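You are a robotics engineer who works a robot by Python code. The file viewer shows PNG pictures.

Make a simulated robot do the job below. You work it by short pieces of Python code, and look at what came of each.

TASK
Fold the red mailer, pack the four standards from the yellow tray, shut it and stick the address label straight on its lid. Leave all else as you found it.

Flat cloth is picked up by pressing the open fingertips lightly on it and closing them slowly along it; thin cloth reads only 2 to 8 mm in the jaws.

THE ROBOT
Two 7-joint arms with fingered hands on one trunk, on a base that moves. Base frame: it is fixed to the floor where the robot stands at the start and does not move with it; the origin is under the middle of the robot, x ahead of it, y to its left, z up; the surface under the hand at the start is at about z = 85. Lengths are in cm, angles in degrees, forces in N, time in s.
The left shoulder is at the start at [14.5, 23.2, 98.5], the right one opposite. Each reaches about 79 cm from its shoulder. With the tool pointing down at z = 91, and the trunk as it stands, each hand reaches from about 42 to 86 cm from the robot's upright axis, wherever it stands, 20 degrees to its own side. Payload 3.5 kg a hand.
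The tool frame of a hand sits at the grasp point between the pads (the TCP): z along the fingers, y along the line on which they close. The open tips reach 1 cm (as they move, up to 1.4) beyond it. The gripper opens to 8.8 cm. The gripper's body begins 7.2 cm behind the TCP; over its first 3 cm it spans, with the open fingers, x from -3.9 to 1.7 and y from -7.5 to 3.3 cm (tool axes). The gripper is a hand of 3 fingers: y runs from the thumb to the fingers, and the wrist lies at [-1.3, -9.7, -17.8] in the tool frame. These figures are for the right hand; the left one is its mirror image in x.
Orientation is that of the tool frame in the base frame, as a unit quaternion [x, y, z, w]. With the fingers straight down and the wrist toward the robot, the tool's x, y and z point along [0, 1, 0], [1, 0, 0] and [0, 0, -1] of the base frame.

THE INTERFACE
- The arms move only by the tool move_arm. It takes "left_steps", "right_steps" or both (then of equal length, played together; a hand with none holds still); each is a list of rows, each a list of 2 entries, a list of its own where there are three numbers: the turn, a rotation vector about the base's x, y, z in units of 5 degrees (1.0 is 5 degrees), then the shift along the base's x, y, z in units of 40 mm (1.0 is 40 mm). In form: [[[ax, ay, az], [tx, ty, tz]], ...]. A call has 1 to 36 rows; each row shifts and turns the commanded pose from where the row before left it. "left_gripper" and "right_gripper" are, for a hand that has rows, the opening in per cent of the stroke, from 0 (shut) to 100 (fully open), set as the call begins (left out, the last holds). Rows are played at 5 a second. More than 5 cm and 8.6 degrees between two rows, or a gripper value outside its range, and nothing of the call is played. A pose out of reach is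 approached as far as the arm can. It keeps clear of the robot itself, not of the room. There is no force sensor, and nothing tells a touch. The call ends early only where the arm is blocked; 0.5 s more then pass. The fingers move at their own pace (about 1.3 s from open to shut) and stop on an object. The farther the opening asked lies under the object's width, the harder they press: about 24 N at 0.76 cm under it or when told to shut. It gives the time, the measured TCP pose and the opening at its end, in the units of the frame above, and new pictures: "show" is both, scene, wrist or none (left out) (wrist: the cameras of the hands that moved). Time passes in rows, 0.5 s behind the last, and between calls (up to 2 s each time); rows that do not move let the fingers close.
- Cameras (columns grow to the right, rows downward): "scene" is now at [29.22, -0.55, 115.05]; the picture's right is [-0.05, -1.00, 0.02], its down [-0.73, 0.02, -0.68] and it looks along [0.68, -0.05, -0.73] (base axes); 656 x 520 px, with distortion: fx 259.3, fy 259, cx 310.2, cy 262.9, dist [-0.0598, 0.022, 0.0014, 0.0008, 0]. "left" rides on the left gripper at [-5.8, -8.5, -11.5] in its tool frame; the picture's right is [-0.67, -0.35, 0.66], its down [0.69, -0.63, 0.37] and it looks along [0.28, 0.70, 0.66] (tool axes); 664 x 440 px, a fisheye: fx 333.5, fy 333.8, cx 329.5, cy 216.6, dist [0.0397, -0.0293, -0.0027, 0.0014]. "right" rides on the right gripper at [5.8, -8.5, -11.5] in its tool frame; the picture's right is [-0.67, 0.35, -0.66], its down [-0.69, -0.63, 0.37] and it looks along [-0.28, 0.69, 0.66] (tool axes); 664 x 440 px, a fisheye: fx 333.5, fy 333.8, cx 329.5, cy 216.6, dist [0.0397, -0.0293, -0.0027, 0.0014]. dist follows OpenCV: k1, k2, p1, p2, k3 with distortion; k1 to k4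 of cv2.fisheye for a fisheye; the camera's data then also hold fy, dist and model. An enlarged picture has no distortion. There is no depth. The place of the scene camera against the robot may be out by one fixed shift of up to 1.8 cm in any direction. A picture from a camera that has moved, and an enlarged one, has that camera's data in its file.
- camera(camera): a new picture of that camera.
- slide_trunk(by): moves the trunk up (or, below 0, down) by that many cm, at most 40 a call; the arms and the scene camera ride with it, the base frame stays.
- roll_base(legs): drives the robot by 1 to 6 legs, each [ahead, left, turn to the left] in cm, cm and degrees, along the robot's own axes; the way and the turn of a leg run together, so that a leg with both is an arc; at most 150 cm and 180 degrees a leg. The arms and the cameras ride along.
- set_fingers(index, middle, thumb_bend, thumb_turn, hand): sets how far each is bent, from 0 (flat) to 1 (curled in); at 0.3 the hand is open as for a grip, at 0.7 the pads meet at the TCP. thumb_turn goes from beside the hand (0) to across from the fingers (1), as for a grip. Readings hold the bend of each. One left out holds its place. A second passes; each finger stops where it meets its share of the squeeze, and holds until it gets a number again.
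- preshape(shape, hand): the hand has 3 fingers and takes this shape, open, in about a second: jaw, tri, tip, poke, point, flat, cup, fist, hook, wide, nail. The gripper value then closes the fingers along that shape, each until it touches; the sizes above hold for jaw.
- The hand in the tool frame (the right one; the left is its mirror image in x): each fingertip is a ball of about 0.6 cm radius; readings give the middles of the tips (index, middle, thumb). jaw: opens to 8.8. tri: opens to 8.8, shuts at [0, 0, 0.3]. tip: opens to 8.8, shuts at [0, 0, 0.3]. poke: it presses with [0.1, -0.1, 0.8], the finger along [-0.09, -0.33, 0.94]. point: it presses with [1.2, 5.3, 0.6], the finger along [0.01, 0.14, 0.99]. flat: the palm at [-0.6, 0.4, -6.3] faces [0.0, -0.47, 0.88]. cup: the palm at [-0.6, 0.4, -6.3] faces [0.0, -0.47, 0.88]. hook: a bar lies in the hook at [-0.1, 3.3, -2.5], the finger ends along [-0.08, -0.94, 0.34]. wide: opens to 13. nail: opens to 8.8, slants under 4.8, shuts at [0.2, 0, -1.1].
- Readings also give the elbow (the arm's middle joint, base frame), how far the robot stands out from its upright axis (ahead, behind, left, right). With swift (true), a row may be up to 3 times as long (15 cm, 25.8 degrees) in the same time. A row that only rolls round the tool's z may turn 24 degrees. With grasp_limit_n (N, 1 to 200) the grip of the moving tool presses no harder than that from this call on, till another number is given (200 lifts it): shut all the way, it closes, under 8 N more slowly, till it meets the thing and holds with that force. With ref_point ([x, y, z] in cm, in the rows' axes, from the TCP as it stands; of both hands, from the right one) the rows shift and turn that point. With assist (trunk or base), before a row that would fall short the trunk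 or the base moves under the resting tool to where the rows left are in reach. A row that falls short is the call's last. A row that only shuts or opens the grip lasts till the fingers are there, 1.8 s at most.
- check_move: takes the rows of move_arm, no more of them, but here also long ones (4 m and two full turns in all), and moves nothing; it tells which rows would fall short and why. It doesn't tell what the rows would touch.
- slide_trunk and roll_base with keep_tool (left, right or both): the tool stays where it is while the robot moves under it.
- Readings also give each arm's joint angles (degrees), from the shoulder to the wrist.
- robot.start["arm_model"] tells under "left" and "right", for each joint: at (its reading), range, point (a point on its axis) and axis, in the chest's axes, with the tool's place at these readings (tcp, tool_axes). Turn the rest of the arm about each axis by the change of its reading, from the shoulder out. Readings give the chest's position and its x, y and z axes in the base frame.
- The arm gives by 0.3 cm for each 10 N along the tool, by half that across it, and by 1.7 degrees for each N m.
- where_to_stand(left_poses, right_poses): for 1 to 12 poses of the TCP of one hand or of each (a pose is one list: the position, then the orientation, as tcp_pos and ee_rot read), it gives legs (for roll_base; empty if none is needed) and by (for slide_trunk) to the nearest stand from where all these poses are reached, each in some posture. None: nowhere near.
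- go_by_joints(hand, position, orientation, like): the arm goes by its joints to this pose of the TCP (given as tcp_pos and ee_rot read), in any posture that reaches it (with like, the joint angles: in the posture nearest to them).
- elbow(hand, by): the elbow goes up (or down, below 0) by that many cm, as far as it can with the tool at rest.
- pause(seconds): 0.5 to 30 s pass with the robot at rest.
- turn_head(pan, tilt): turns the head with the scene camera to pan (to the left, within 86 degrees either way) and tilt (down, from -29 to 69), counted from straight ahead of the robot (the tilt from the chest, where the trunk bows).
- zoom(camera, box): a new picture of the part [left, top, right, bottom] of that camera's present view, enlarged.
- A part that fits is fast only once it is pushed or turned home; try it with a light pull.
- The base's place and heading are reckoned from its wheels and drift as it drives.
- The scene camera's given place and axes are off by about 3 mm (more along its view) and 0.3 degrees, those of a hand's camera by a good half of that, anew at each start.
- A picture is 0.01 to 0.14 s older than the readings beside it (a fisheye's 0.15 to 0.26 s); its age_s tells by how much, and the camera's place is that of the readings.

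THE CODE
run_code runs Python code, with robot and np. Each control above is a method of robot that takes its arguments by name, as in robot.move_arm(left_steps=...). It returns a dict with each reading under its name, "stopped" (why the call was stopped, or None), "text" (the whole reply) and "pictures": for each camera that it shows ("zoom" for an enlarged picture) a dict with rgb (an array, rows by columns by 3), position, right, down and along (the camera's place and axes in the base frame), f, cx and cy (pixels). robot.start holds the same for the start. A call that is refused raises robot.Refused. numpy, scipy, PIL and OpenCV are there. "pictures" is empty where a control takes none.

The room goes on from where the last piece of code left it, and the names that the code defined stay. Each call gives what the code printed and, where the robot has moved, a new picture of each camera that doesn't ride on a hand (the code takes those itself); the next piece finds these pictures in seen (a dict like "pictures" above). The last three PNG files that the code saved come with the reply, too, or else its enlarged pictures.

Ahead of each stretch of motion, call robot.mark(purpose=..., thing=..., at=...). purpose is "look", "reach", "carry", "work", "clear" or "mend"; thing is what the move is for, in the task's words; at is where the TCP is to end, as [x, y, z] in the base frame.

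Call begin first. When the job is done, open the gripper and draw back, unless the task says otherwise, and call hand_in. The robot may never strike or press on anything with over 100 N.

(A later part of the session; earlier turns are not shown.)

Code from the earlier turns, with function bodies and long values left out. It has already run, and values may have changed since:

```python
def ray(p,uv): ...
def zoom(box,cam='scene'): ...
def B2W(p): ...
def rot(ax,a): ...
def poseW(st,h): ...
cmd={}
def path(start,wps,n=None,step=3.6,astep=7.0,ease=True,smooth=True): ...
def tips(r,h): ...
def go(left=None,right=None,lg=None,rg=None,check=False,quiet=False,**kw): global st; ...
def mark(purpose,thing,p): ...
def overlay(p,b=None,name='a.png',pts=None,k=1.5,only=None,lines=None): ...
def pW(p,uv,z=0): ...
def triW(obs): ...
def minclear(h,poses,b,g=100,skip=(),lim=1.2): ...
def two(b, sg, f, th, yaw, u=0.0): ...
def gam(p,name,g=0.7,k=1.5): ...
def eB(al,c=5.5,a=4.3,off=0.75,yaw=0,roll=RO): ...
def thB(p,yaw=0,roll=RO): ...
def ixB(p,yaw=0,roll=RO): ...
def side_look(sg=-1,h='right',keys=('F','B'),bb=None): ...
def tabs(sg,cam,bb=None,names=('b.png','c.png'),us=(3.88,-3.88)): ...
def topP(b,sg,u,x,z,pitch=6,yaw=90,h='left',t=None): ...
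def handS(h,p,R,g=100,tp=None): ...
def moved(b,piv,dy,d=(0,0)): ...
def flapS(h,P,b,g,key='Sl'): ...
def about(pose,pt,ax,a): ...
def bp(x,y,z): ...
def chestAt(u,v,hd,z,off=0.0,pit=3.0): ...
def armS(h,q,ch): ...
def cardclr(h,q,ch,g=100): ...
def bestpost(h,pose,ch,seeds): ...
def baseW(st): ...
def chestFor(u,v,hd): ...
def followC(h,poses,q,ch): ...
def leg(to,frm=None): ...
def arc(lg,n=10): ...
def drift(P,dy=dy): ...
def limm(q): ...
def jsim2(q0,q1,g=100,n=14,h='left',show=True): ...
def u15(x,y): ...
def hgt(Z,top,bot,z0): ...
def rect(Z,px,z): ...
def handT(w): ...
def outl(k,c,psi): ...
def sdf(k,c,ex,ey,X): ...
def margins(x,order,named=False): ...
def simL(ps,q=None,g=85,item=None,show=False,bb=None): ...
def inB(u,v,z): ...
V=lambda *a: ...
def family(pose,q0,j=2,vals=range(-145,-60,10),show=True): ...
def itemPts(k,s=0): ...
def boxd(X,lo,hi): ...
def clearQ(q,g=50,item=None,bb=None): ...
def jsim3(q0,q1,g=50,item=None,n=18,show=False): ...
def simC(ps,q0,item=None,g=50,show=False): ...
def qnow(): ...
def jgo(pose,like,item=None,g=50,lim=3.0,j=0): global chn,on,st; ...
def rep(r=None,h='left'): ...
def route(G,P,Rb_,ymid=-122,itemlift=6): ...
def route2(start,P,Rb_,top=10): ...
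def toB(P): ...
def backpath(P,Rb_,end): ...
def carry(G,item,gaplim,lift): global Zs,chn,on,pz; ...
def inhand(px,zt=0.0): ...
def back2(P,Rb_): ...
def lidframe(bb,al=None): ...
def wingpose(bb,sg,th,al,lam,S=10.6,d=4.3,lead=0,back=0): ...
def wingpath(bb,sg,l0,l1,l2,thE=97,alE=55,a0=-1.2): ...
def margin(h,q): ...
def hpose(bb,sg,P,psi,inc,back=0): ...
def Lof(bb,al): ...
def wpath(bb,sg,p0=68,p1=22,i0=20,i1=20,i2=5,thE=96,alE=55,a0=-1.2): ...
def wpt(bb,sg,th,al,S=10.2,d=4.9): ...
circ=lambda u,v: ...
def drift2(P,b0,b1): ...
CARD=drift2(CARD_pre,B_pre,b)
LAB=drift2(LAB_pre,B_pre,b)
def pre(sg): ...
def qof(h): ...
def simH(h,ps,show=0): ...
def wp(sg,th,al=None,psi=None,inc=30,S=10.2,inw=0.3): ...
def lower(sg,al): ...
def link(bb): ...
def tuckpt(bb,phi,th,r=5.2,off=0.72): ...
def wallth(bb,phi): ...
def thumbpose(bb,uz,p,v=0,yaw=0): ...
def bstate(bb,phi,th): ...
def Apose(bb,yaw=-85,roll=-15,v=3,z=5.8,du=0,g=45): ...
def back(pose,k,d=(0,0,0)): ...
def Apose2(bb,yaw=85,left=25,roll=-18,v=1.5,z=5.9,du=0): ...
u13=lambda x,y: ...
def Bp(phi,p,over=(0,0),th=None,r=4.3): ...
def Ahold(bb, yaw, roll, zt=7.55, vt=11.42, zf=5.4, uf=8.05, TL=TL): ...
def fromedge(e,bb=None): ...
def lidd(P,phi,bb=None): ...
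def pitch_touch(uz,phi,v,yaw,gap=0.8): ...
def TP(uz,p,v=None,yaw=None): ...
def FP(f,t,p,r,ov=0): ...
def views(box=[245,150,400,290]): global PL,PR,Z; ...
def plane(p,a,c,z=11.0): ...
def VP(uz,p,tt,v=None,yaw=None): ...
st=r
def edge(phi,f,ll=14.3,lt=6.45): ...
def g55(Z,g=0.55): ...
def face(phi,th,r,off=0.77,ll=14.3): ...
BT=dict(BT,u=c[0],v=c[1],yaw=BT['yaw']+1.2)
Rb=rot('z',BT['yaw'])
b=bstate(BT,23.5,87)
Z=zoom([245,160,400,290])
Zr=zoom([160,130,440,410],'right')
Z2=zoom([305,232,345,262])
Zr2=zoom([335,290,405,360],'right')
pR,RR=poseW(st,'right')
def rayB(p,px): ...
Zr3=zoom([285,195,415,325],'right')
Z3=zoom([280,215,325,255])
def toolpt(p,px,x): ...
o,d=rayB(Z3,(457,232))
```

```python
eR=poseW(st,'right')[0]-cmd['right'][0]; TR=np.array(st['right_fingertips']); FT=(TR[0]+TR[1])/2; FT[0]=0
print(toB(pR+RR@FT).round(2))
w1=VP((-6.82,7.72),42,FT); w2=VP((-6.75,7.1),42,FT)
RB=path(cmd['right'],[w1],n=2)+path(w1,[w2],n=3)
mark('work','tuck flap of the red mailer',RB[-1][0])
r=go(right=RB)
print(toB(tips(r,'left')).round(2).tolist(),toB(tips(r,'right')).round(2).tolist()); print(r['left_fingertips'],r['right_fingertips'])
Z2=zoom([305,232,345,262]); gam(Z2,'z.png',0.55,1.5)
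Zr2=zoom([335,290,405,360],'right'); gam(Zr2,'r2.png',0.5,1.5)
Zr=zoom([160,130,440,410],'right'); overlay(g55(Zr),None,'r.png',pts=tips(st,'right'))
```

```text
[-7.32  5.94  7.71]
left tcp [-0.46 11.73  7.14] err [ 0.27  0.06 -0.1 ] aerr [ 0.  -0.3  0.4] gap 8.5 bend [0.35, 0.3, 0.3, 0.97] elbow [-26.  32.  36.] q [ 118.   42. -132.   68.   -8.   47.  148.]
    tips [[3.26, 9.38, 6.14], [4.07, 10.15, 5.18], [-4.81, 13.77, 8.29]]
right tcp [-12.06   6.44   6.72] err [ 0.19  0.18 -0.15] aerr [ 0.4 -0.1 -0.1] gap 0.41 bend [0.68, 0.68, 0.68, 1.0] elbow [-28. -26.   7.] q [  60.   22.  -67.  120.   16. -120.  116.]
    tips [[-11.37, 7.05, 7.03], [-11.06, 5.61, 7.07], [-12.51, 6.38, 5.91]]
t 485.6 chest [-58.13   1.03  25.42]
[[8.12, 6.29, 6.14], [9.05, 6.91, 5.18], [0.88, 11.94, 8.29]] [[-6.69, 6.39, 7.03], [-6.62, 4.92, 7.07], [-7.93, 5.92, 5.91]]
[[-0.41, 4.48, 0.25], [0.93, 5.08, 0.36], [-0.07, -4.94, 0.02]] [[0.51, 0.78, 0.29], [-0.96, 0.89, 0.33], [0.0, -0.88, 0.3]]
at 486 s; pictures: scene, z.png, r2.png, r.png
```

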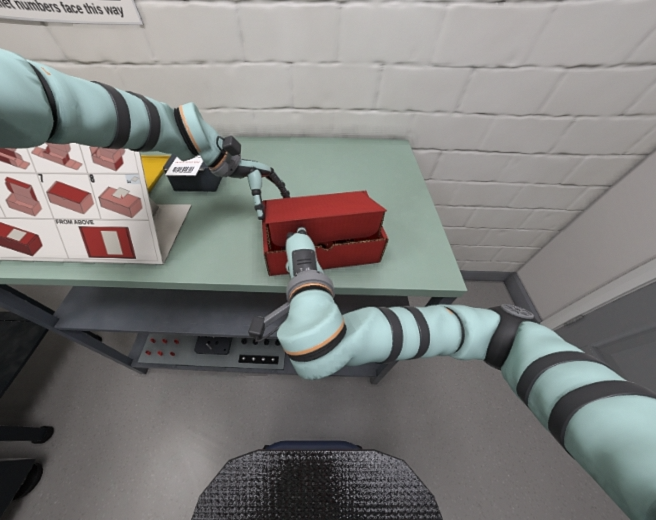

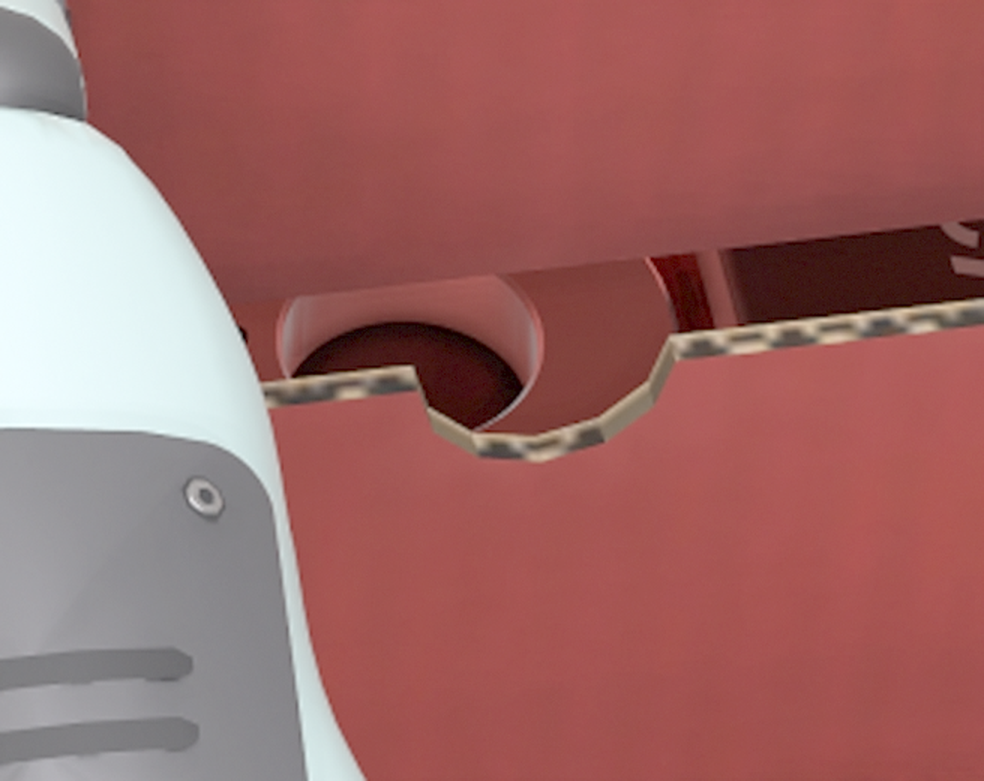

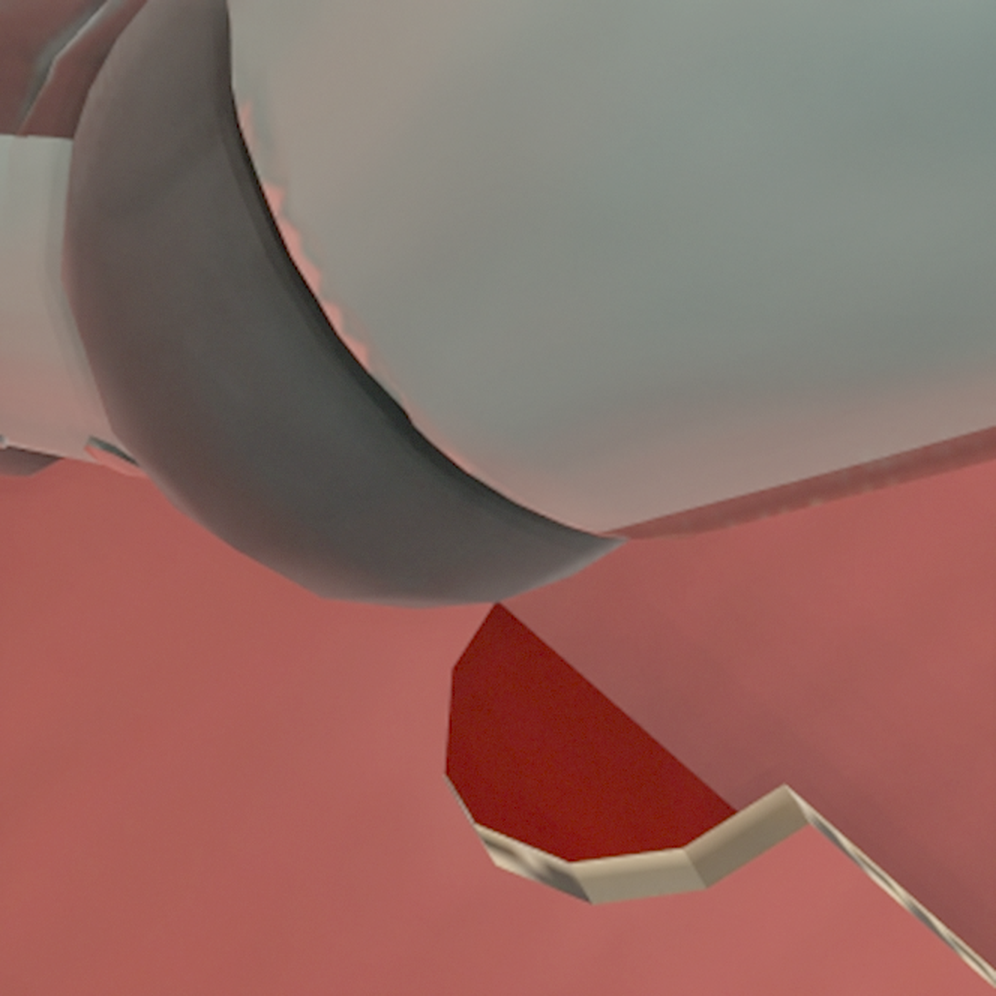

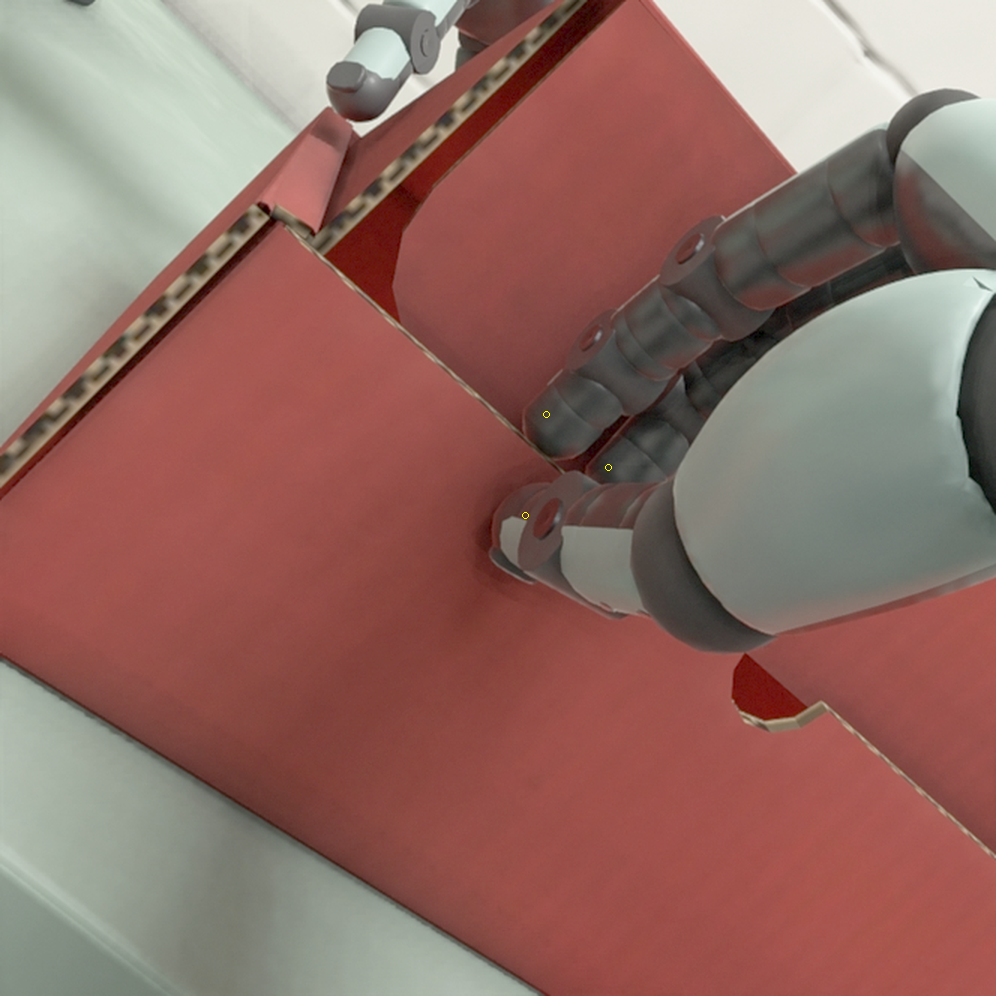

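```python
def line2(P1,P2,v):
    (n1,d1),(n2,d2)=P1,P2; return np.linalg.solve(np.array([n1[[0,2]],n2[[0,2]]]),[d1-n1[1]*v,d2-n2[1]*v])
e=line2(plane(Z2,(400,286),(900,229),6.5),plane(Zr2,(500,603),(737,811),6.5),0)
w=line2(plane(Z2,(415,365),(900,308),6.5),plane(Zr2,(787,786),(995,968),6.5),0)
print(e.round(2),w.round(2),(e-w).round(2))
Z=zoom([245,160,400,290]); gam(Z,'z.png',0.7,1.5)
Zl=zoom([270,160,400,290],'left'); gam(Zl,'l.png',0.6,1.5)
```

```text
[-5.4   6.01] [-6.79  6.58] [ 1.39 -0.57]
at 486 s; pictures: z.png, l.png
```

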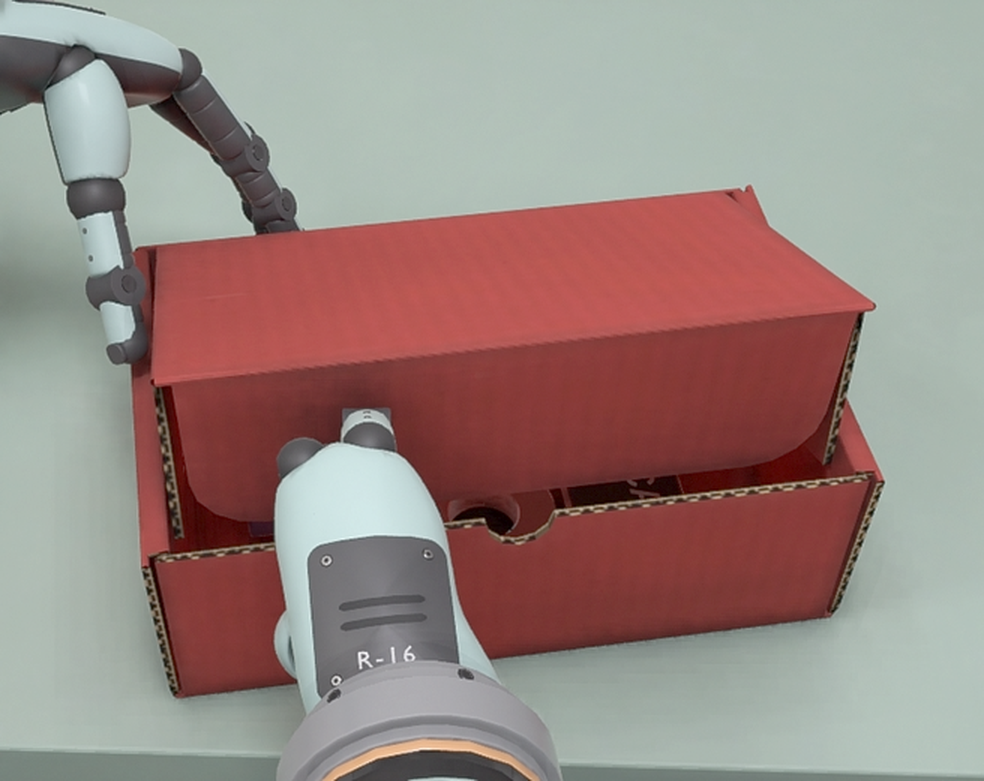

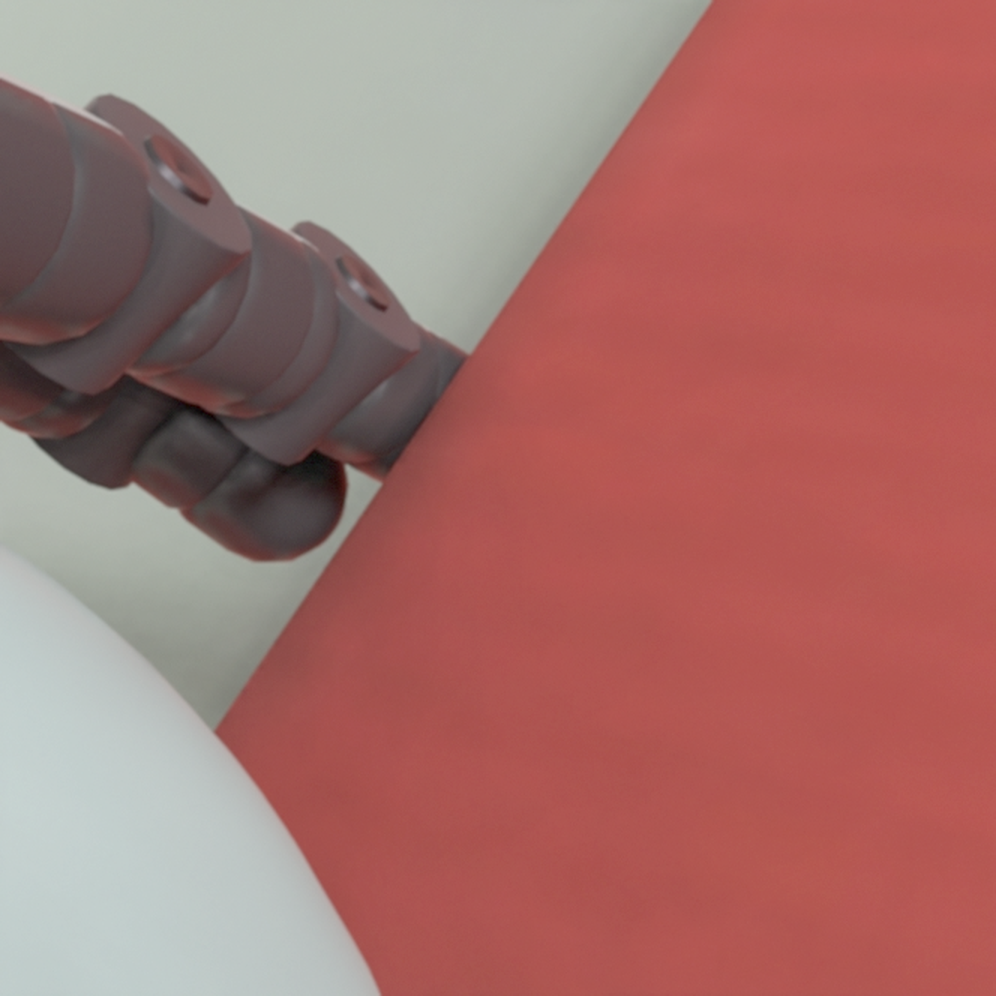

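```python
def refit(FL,FR,Zp,z=6.85):
    global BT,Rb,b
    A=pW(Zp,u15(*FL),z); C=pW(Zp,u15(*FR),z); d=A-C; yaw=np.degrees(np.arctan2(-d[0],d[1])); m=(A+C)/2+rot('z',yaw)@V(7.5,0,0)
    print('shift',toB(m).round(2)[:2],'dyaw',round(yaw-BT['yaw'],2),'width',round(np.linalg.norm(d),2))
    BT=dict(BT,u=m[0],v=m[1],yaw=yaw); Rb=rot('z',yaw); b=dict(b,u=m[0],v=m[1],yaw=yaw)
refit((142,569),(885,480),Z); b=bstate(BT,22,93)
eR=V(0.15,0.18,-0.1); TR=np.array(st['right_fingertips']); FT=(TR[0]+TR[1])/2; FT[0]=0; TT=TR[2].copy()
pR,RR=poseW(st,'right'); f0=toB(pR+RR@FT); vB=f0[1]; y0=np.degrees(np.arctan2(RR[1,1],RR[0,1]))-BT['yaw']; yB=y0; print(f0,y0,BT['yaw'],toB(tips(st,'left')).round(2).tolist())
rel=[VP((f0[0]-0.35,7.25),39,FT),VP((f0[0]-1.0,7.3),33,FT),VP((f0[0]-1.7,7.27),29,FT),VP((f0[0]-2.5,7.35),27,FT)]
R1=path(cmd['right'],rel,n=6,ease=False)
R2=path(rel[-1],[VP((-9.9,9.5),26,FT,vB-0.8),VP((-8.9,13.2),25,FT,vB-2.2),VP((-5.9,14.0),25,TT,vB-3.4),VP((-4.6,13.2),25,TT,1.8)],n=8)
RB=R1+R2
print([toB(p+eR+R@FT).round(2)[[0,2]].tolist() for p,R in RB]); print(minclear('right',[(p+eR,R) for p,R in R2],bstate(BT,23,78),6,lim=0.9)); simH('right',RB)
mark('work','lid of the red mailer',RB[-1][0])
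r=go(right=RB)
print(toB(tips(r,'left')).round(2).tolist(),toB(tips(r,'right')).round(2).tolist()); print(r['left_fingertips'],r['right_fingertips'])
Z=zoom([245,160,400,290]); gam(Z,'z.png',0.7,1.5)
Z2=zoom([305,232,345,262]); gam(Z2,'z2.png',0.55,1.5)
PR=robot.camera(camera='right')['pictures']['right']; gam(PR,'r.png',0.6,1.5)
```

```text
shift [0.12 0.23] dyaw 2.11 width 23.44
[-6.55  5.9   7.05] -3.763035899252425 11.560491957946518 [[8.22, 5.76, 6.14], [9.17, 6.35, 5.18], [1.2, 11.68, 8.29]]
[[-6.85, 7.23], [-7.1, 7.28], [-7.36, 7.3], [-7.69, 7.29], [-8.13, 7.27], [-9.05, 7.35], [-9.52, 8.17], [-9.91, 9.84], [-9.59, 11.78], [-8.88, 13.22], [-7.45, 14.05], [-5.45, 14.6], [-3.75, 14.51], [-3.04, 13.92]]
{'thtip/L': (0.51, 7), 'thtip/T': (0.78, 6), 'th/L': (0.8, 7), 'th/T': (0.85, 7)}
right 14 err 0.0 margin 16 dq 6.0 card 27.6 end [  62.   17.  -37.  119.   47. -130.   97.]
left tcp [-0.64 11.65  6.96] err [ 0.09 -0.01 -0.28] aerr [-0.3 -0.1  0.1] gap 8.46 bend [0.32, 0.3, 0.33, 0.97] elbow [-26.  33.  37.] q [ 118.   42. -132.   68.   -8.   47.  148.]
    tips [[3.39, 9.1, 5.94], [3.87, 10.05, 5.0], [-4.98, 13.72, 8.11]]
right tcp [-7.73  2.99 13.76] err [ 0.26  0.15 -0.18] aerr [0.2 0.1 0.1] gap 0.41 bend [0.68, 0.67, 0.68, 1.0] elbow [-26. -24.   9.] q [  63.   18.  -38.  118.   47. -128.   98.]
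    tips [[-6.98, 3.61, 13.83], [-6.62, 2.26, 13.76], [-8.4, 2.9, 13.12]]
t 489.0 chest [-58.13   1.    25.29]
[[8.3, 5.46, 5.94], [8.96, 6.3, 5.0], [1.02, 11.66, 8.11]] [[-2.96, 2.16, 13.83], [-2.88, 0.77, 13.76], [-4.5, 1.75, 13.12]]
[[-0.47, 4.85, 0.21], [0.93, 5.08, 0.36], [-0.07, -4.94, 0.02]] [[0.51, 0.78, 0.29], [-0.88, 0.91, 0.42], [0.0, -0.88, 0.3]]
at 489 s; pictures: scene, z.png, z2.png, r.png
```

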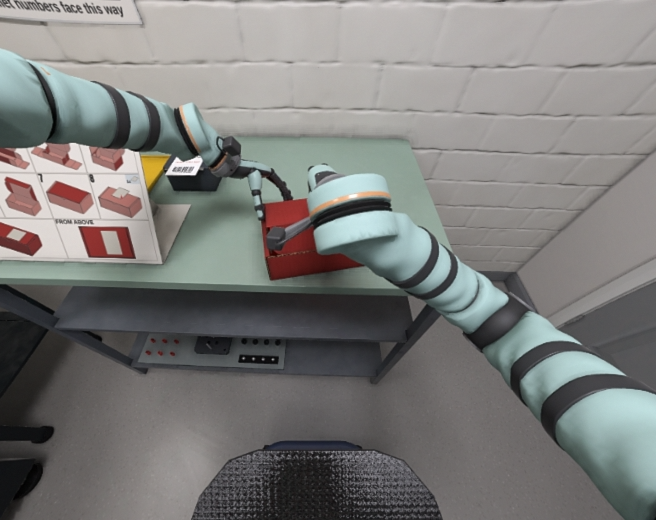

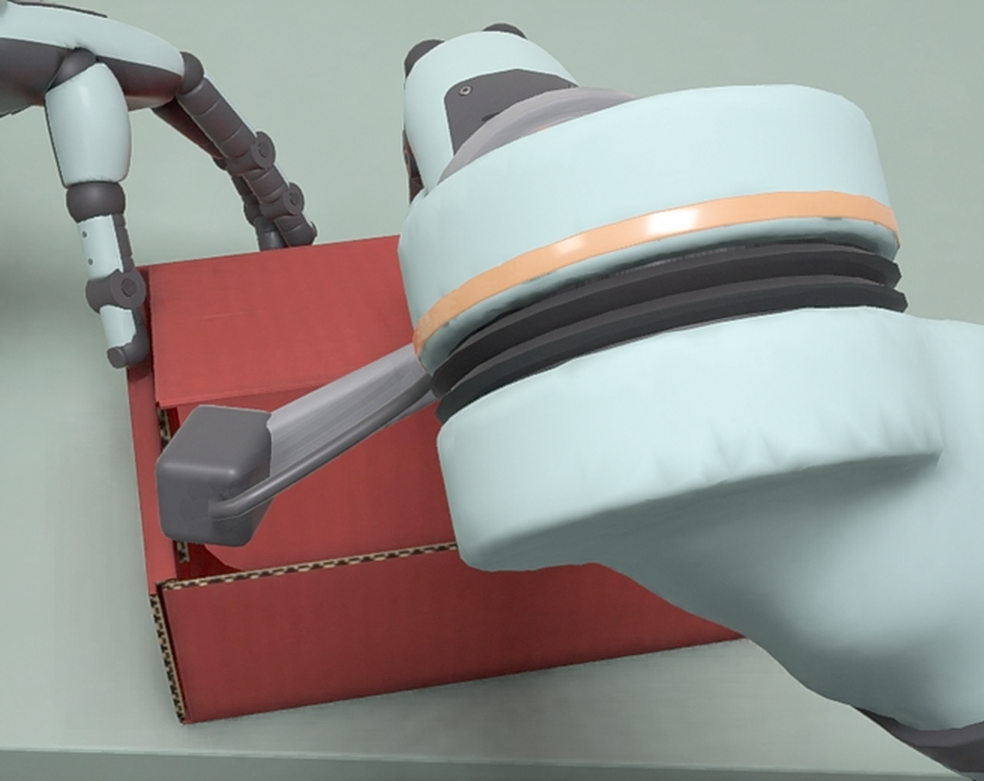

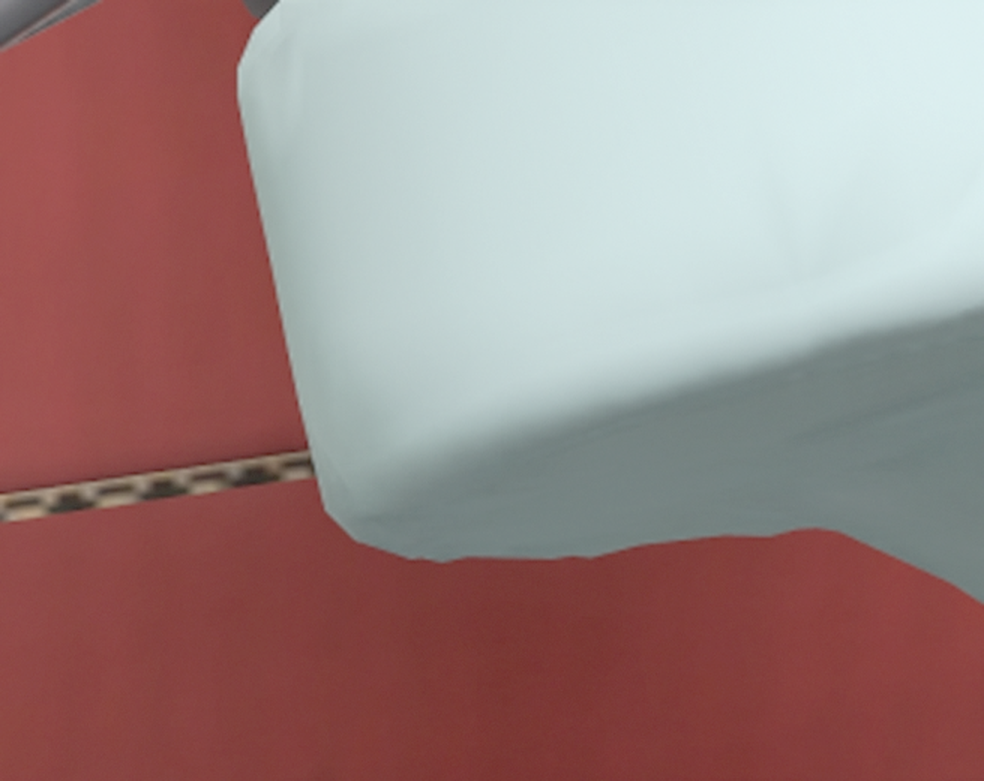

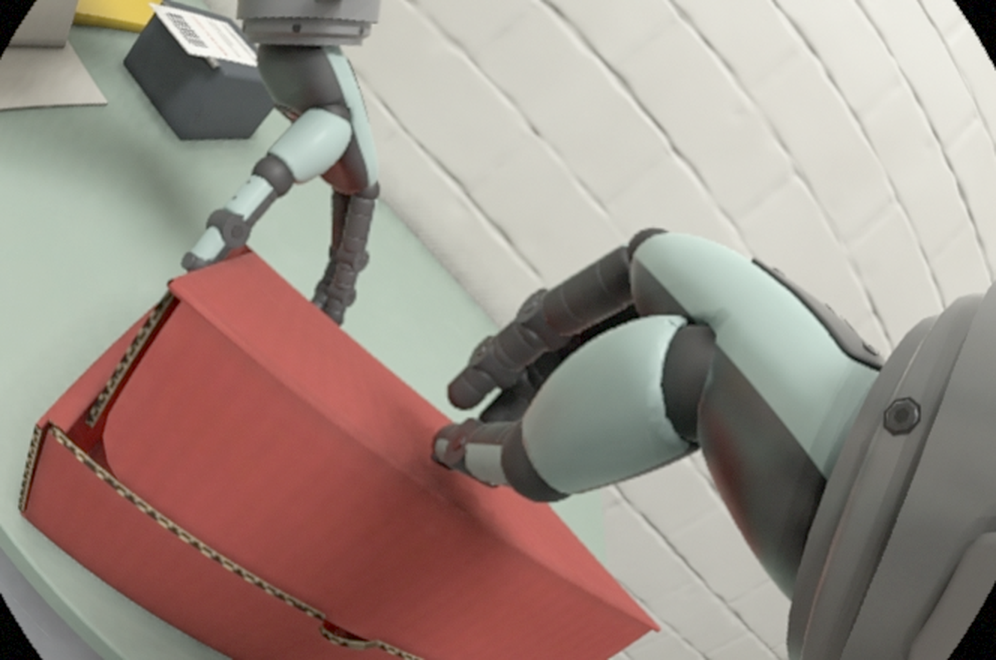

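```python
A=pW(Z,u15(149,596),6.85); p1=pW(Z,u15(190,723),-0.4); p2=pW(Z,u15(740,638),-0.4); d=p1-p2; yaw=np.degrees(np.arctan2(-d[0],d[1]))
w1=pW(Z,u15(200,582),6.8); w2=pW(Z,u15(450,546),6.8); d=w1-w2; print(yaw,np.degrees(np.arctan2(-d[0],d[1])))
m=A+rot('z',yaw)@V(7.5,-11.69,0); print(toB(m).round(2))
BT=dict(BT,u=m[0],v=m[1],yaw=yaw); Rb=rot('z',yaw); b=bstate(BT,23,79)
for nm,obs in [('lidFL',[(Z,(155,403)),(PR,(168,284))])]:
    X,e=triW([(p,u15(*a)) for p,a in obs]); print(nm,toB(X).round(2),np.round(e,2))
print(toB(tips(st,'left')).round(2).tolist(),toB(tips(st,'right')).round(2).tolist(),m)
overlay(Z,b,'z.png',only=['L','T','F','al']); overlay(PR,b,'r.png',only=['L','T','F','al'])
```

```text
13.259634001614057 13.231047732991067
[-0.75  0.08  6.85]
lidFL [-5.48 10.6  12.56] [0.12 0.12]
[[9.21, 5.11, 5.94], [9.89, 5.93, 5.0], [2.12, 11.53, 8.11]] [[-2.15, 2.15, 13.83], [-2.11, 0.75, 13.76], [-3.69, 1.78, 13.12]] [-4.4   2.01  6.85]
at 489 s; pictures: z.png, r.png
```

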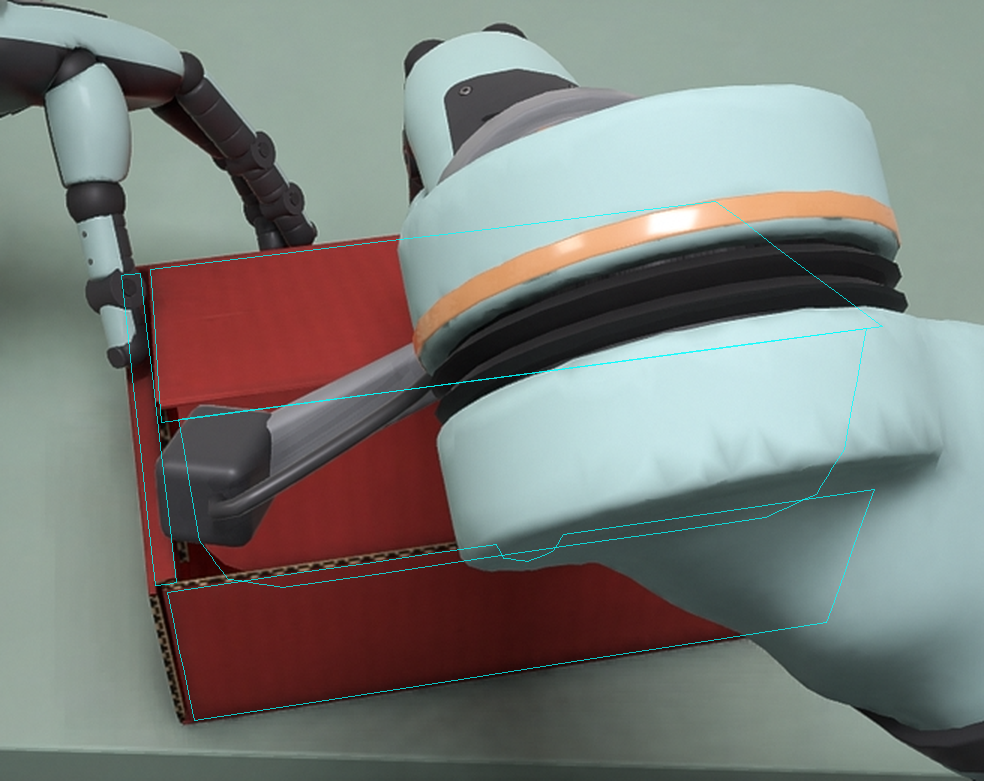

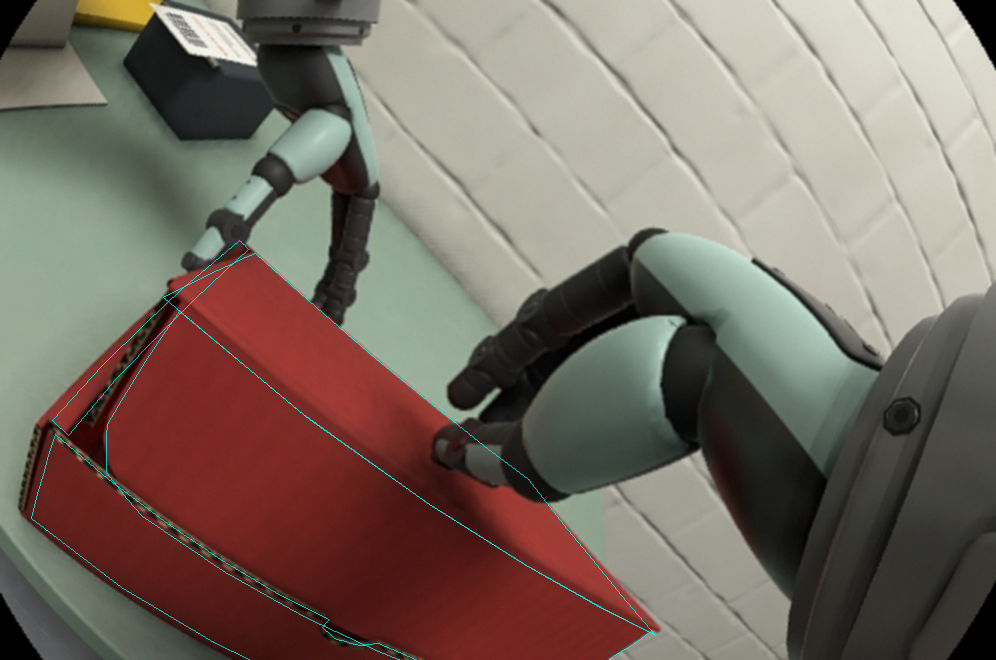

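```python
eR=poseW(st,'right')[0]-cmd['right'][0]
pR,RR=poseW(st,'right'); t0=toB(pR+RR@TT); vB=t0[1]; yB=np.degrees(np.arctan2(RR[1,1],RR[0,1]))-BT['yaw']
def lidpt(phi,r,off=0.72):
    H,_=link(BT); f=np.radians(phi); return H+r*V(-np.cos(f),np.sin(f))+off*V(np.sin(f),np.cos(f))
wps=[VP(lidpt(a,12.4-0.012*(24-a)),25,TT) for a in (24,18,12,6,-1.2)]
RB=path(cmd['right'],wps,n=10)
print([toB(p+eR+R@TT).round(2)[[0,2]].tolist() for p,R in RB])
mark('work','lid of the red mailer',RB[-1][0])
r=go(right=RB)
print(toB(tips(r,'left')).round(2).tolist(),toB(tips(r,'right')).round(2).tolist()); print(r['left_fingertips'],r['right_fingertips'])
Z=zoom([245,170,400,295]); gam(Z,'z.png',0.7,1.5)
PR=robot.camera(camera='right')['pictures']['right']; gam(PR,'r.png',0.6,1.5)
PL=robot.camera(camera='left')['pictures']['left']; gam(PL,'l.png',0.6,1.5)
```

```text
[[-3.81, 12.81], [-4.05, 12.2], [-4.29, 11.59], [-4.48, 10.96], [-4.65, 10.33], [-4.78, 9.68], [-4.87, 9.03], [-4.92, 8.38], [-4.94, 7.72], [-4.95, 7.39]]
left tcp [-0.64 11.65  6.96] err [ 0.09 -0.01 -0.28] aerr [-0.3 -0.1  0.1] gap 8.46 bend [0.32, 0.3, 0.33, 0.97] elbow [-26.  32.  36.] q [ 118.   42. -132.   68.   -8.   47.  148.]
    tips [[3.39, 9.1, 5.94], [3.87, 10.05, 5.0], [-4.98, 13.72, 8.11]]
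right tcp [-8.96  2.58  8.09] err [ 0.26  0.03 -0.13] aerr [0.3 0.  0.1] gap 0.51 bend [0.68, 0.67, 0.67, 1.0] elbow [-28. -26.   7.] q [  58.   22.  -46.  120.   39. -120.  100.]
    tips [[-8.21, 3.2, 8.16], [-7.85, 1.85, 8.09], [-9.74, 2.54, 7.35]]
t 491.4 chest [-58.15   1.02  25.28]
[[9.21, 5.11, 5.94], [9.89, 5.93, 5.0], [2.12, 11.53, 8.11]] [[-3.44, 2.03, 8.16], [-3.4, 0.63, 8.09], [-5.08, 1.74, 7.35]]
[[-0.47, 4.85, 0.21], [0.93, 5.08, 0.36], [-0.07, -4.94, 0.02]] [[0.51, 0.78, 0.29], [-0.88, 0.91, 0.42], [0.06, -1.02, 0.34]]
at 491 s; pictures: scene, z.png, r.png, l.png
```

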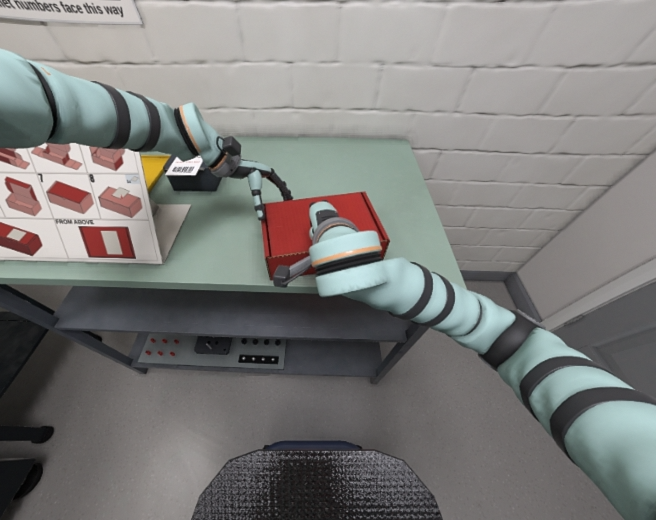

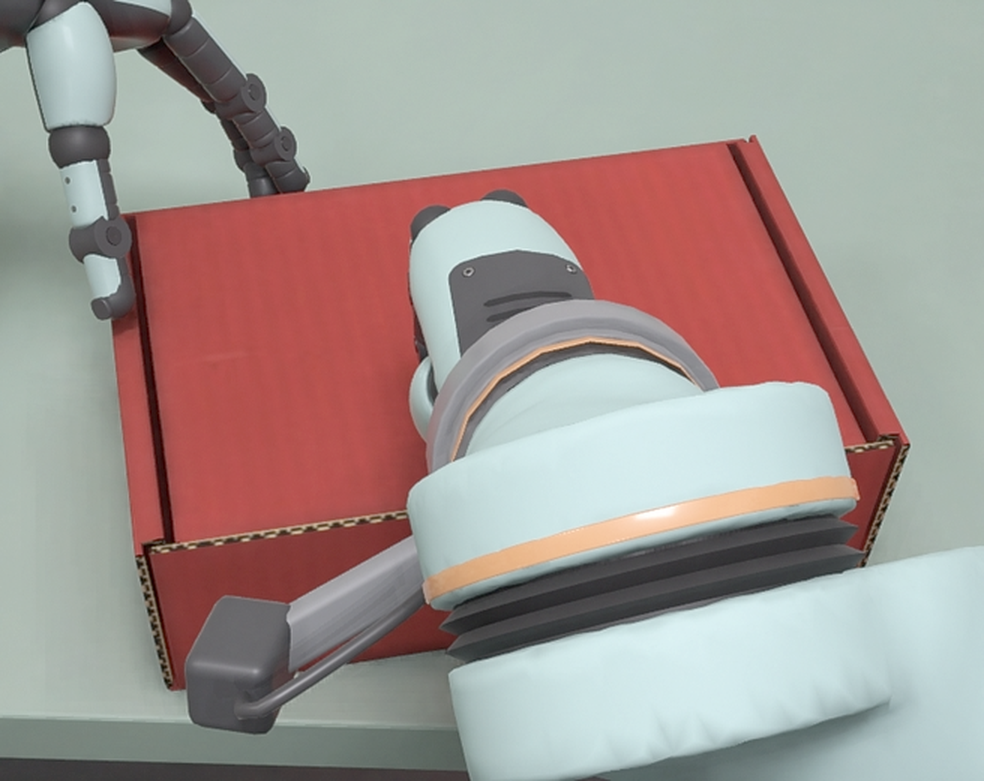

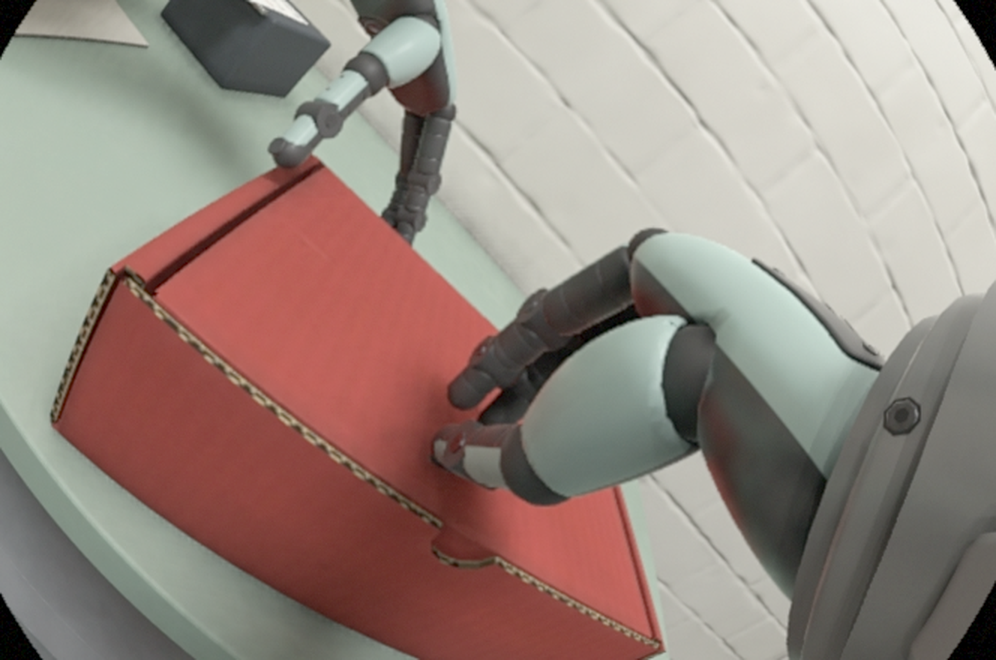

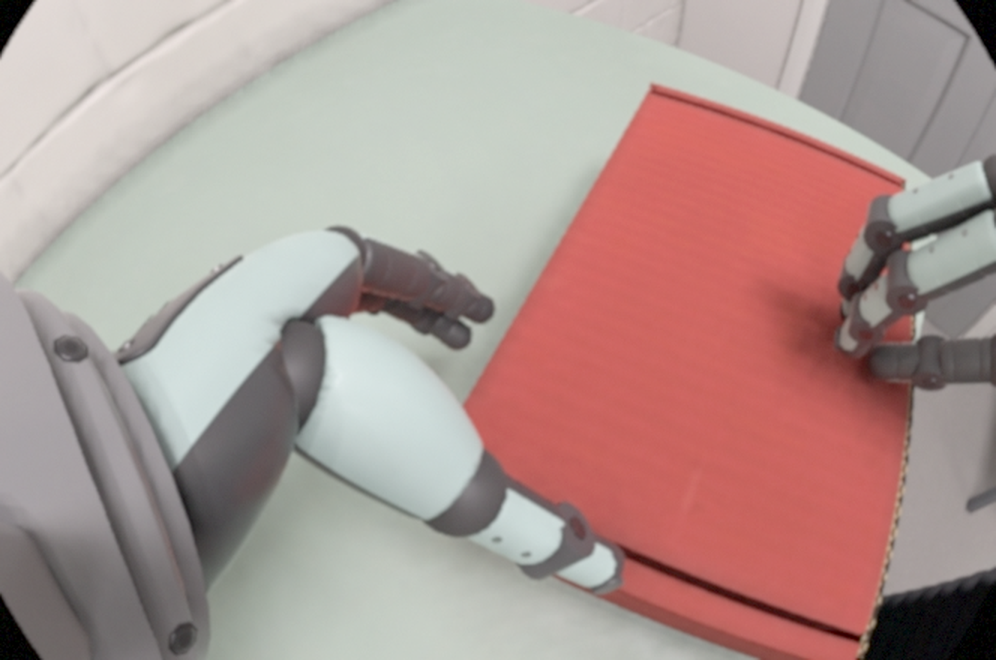

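```python
Zr=zoom([55,150,155,250],'right'); gam(Zr,'r.png',0.6,1.5)
ZL=zoom([155,135,235,200]); gam(ZL,'z.png',0.9,1.5)
Zc=zoom([0,140,170,275]); gam(Zc,'c.png',0.9,1.5)
print(LAB); print(CARD)
```

```text
[[10.05 32.73  7.36]
 [ 9.95 40.05  7.22]
 [21.37 40.21  7.1 ]
 [21.47 32.89  7.1 ]]
[[-11.2   34.68  -0.4 ]
 [  5.    34.75  25.6 ]
 [  4.8   79.45  25.6 ]
 [-11.4   79.38  -0.4 ]]
at 491 s; pictures: r.png, z.png, c.png
```

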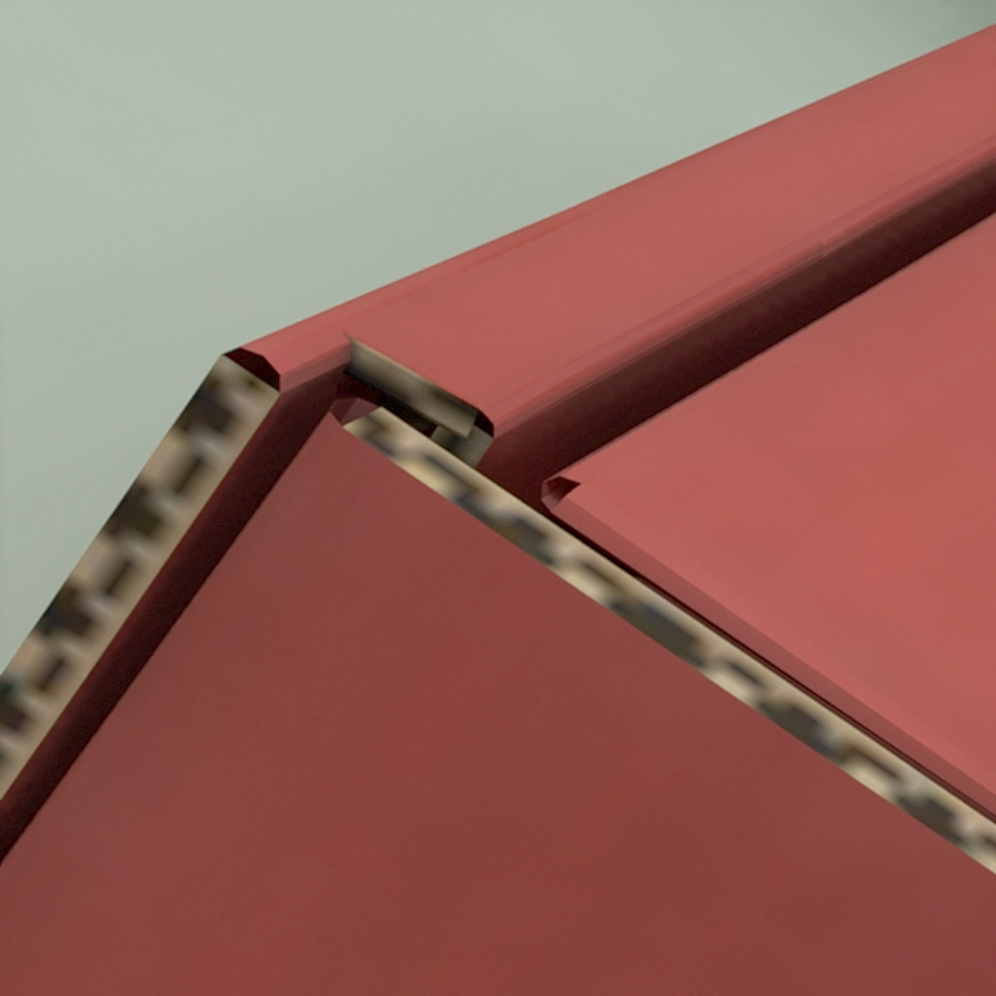

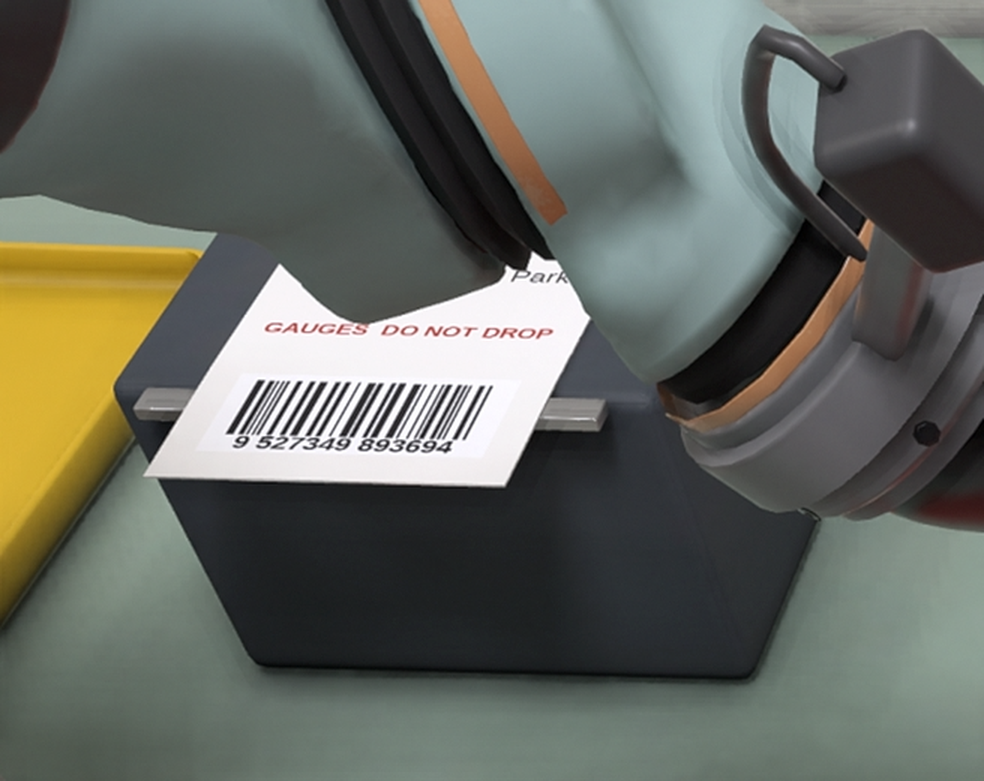

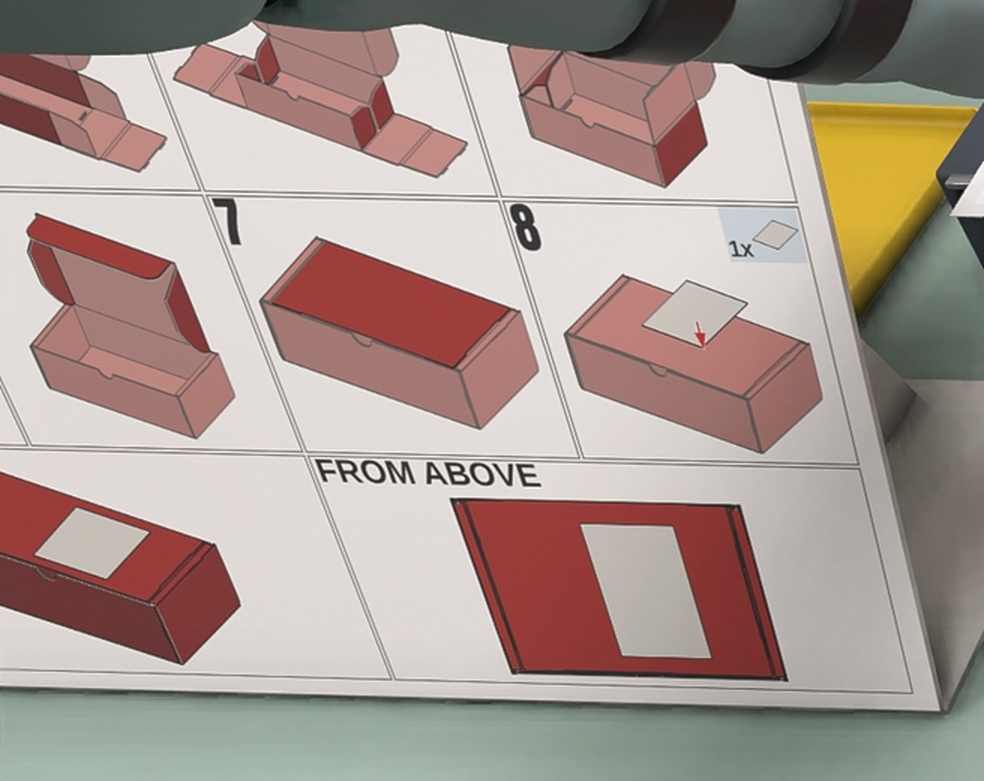

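```python
for nm,px,z in [('FL',(135,556),6.85),('FR',(910,444),6.85),('BR',(754,137),6.85)]: print(nm,toB(pW(Z,u15(*px),z)).round(2))
refit((135,556),(910,444),Z); b=bstate(BT,-0.8,90); print(BT['u'],BT['v'],BT['yaw'])
for z in (7.1,7.3,7.5): print(z,pW(ZL,u15(144,475),z).round(2),pW(ZL,u15(506,486),z).round(2))
print('disp foot',pW(ZL,u15(258,665),-0.42).round(2),pW(ZL,u15(752,679),-0.42).round(2),'bar',pW(ZL,u15(600,428),6.6).round(2),pW(ZL,u15(136,416),6.6).round(2))
print('card corner',pW(Zc,u15(946,712),-0.42).round(2))
am=robot.start['arm_model']['left']; print(am.keys() if isinstance(am,dict) else am)
```

```text
FL [-7.47 11.7   6.85]
FR [ -7.48 -11.72   6.85]
BR [  7.56 -11.66   6.85]
shift [ 0.03 -0.01] dyaw -0.01 width 23.42
-4.369542983997121 2.0078287531084706 13.247050508677896
7.1 [ 9.98 39.85  7.1 ] [ 9.95 32.23  7.1 ]
7.3 [ 9.69 39.64  7.3 ] [ 9.66 32.06  7.3 ]
7.5 [ 9.4  39.43  7.5 ] [ 9.37 31.89  7.5 ]
disp foot [13.57 42.04 -0.42] [13.59 30.3  -0.42] bar [12.85 31.31  6.6 ] [12.82 41.38  6.6 ]
card corner [-11.13  35.1   -0.42]
dict_keys(['at', 'range', 'point', 'axis', 'slides', 'tcp', 'tool_axes'])
at 491 s; pictures: none, as the robot has not moved
```

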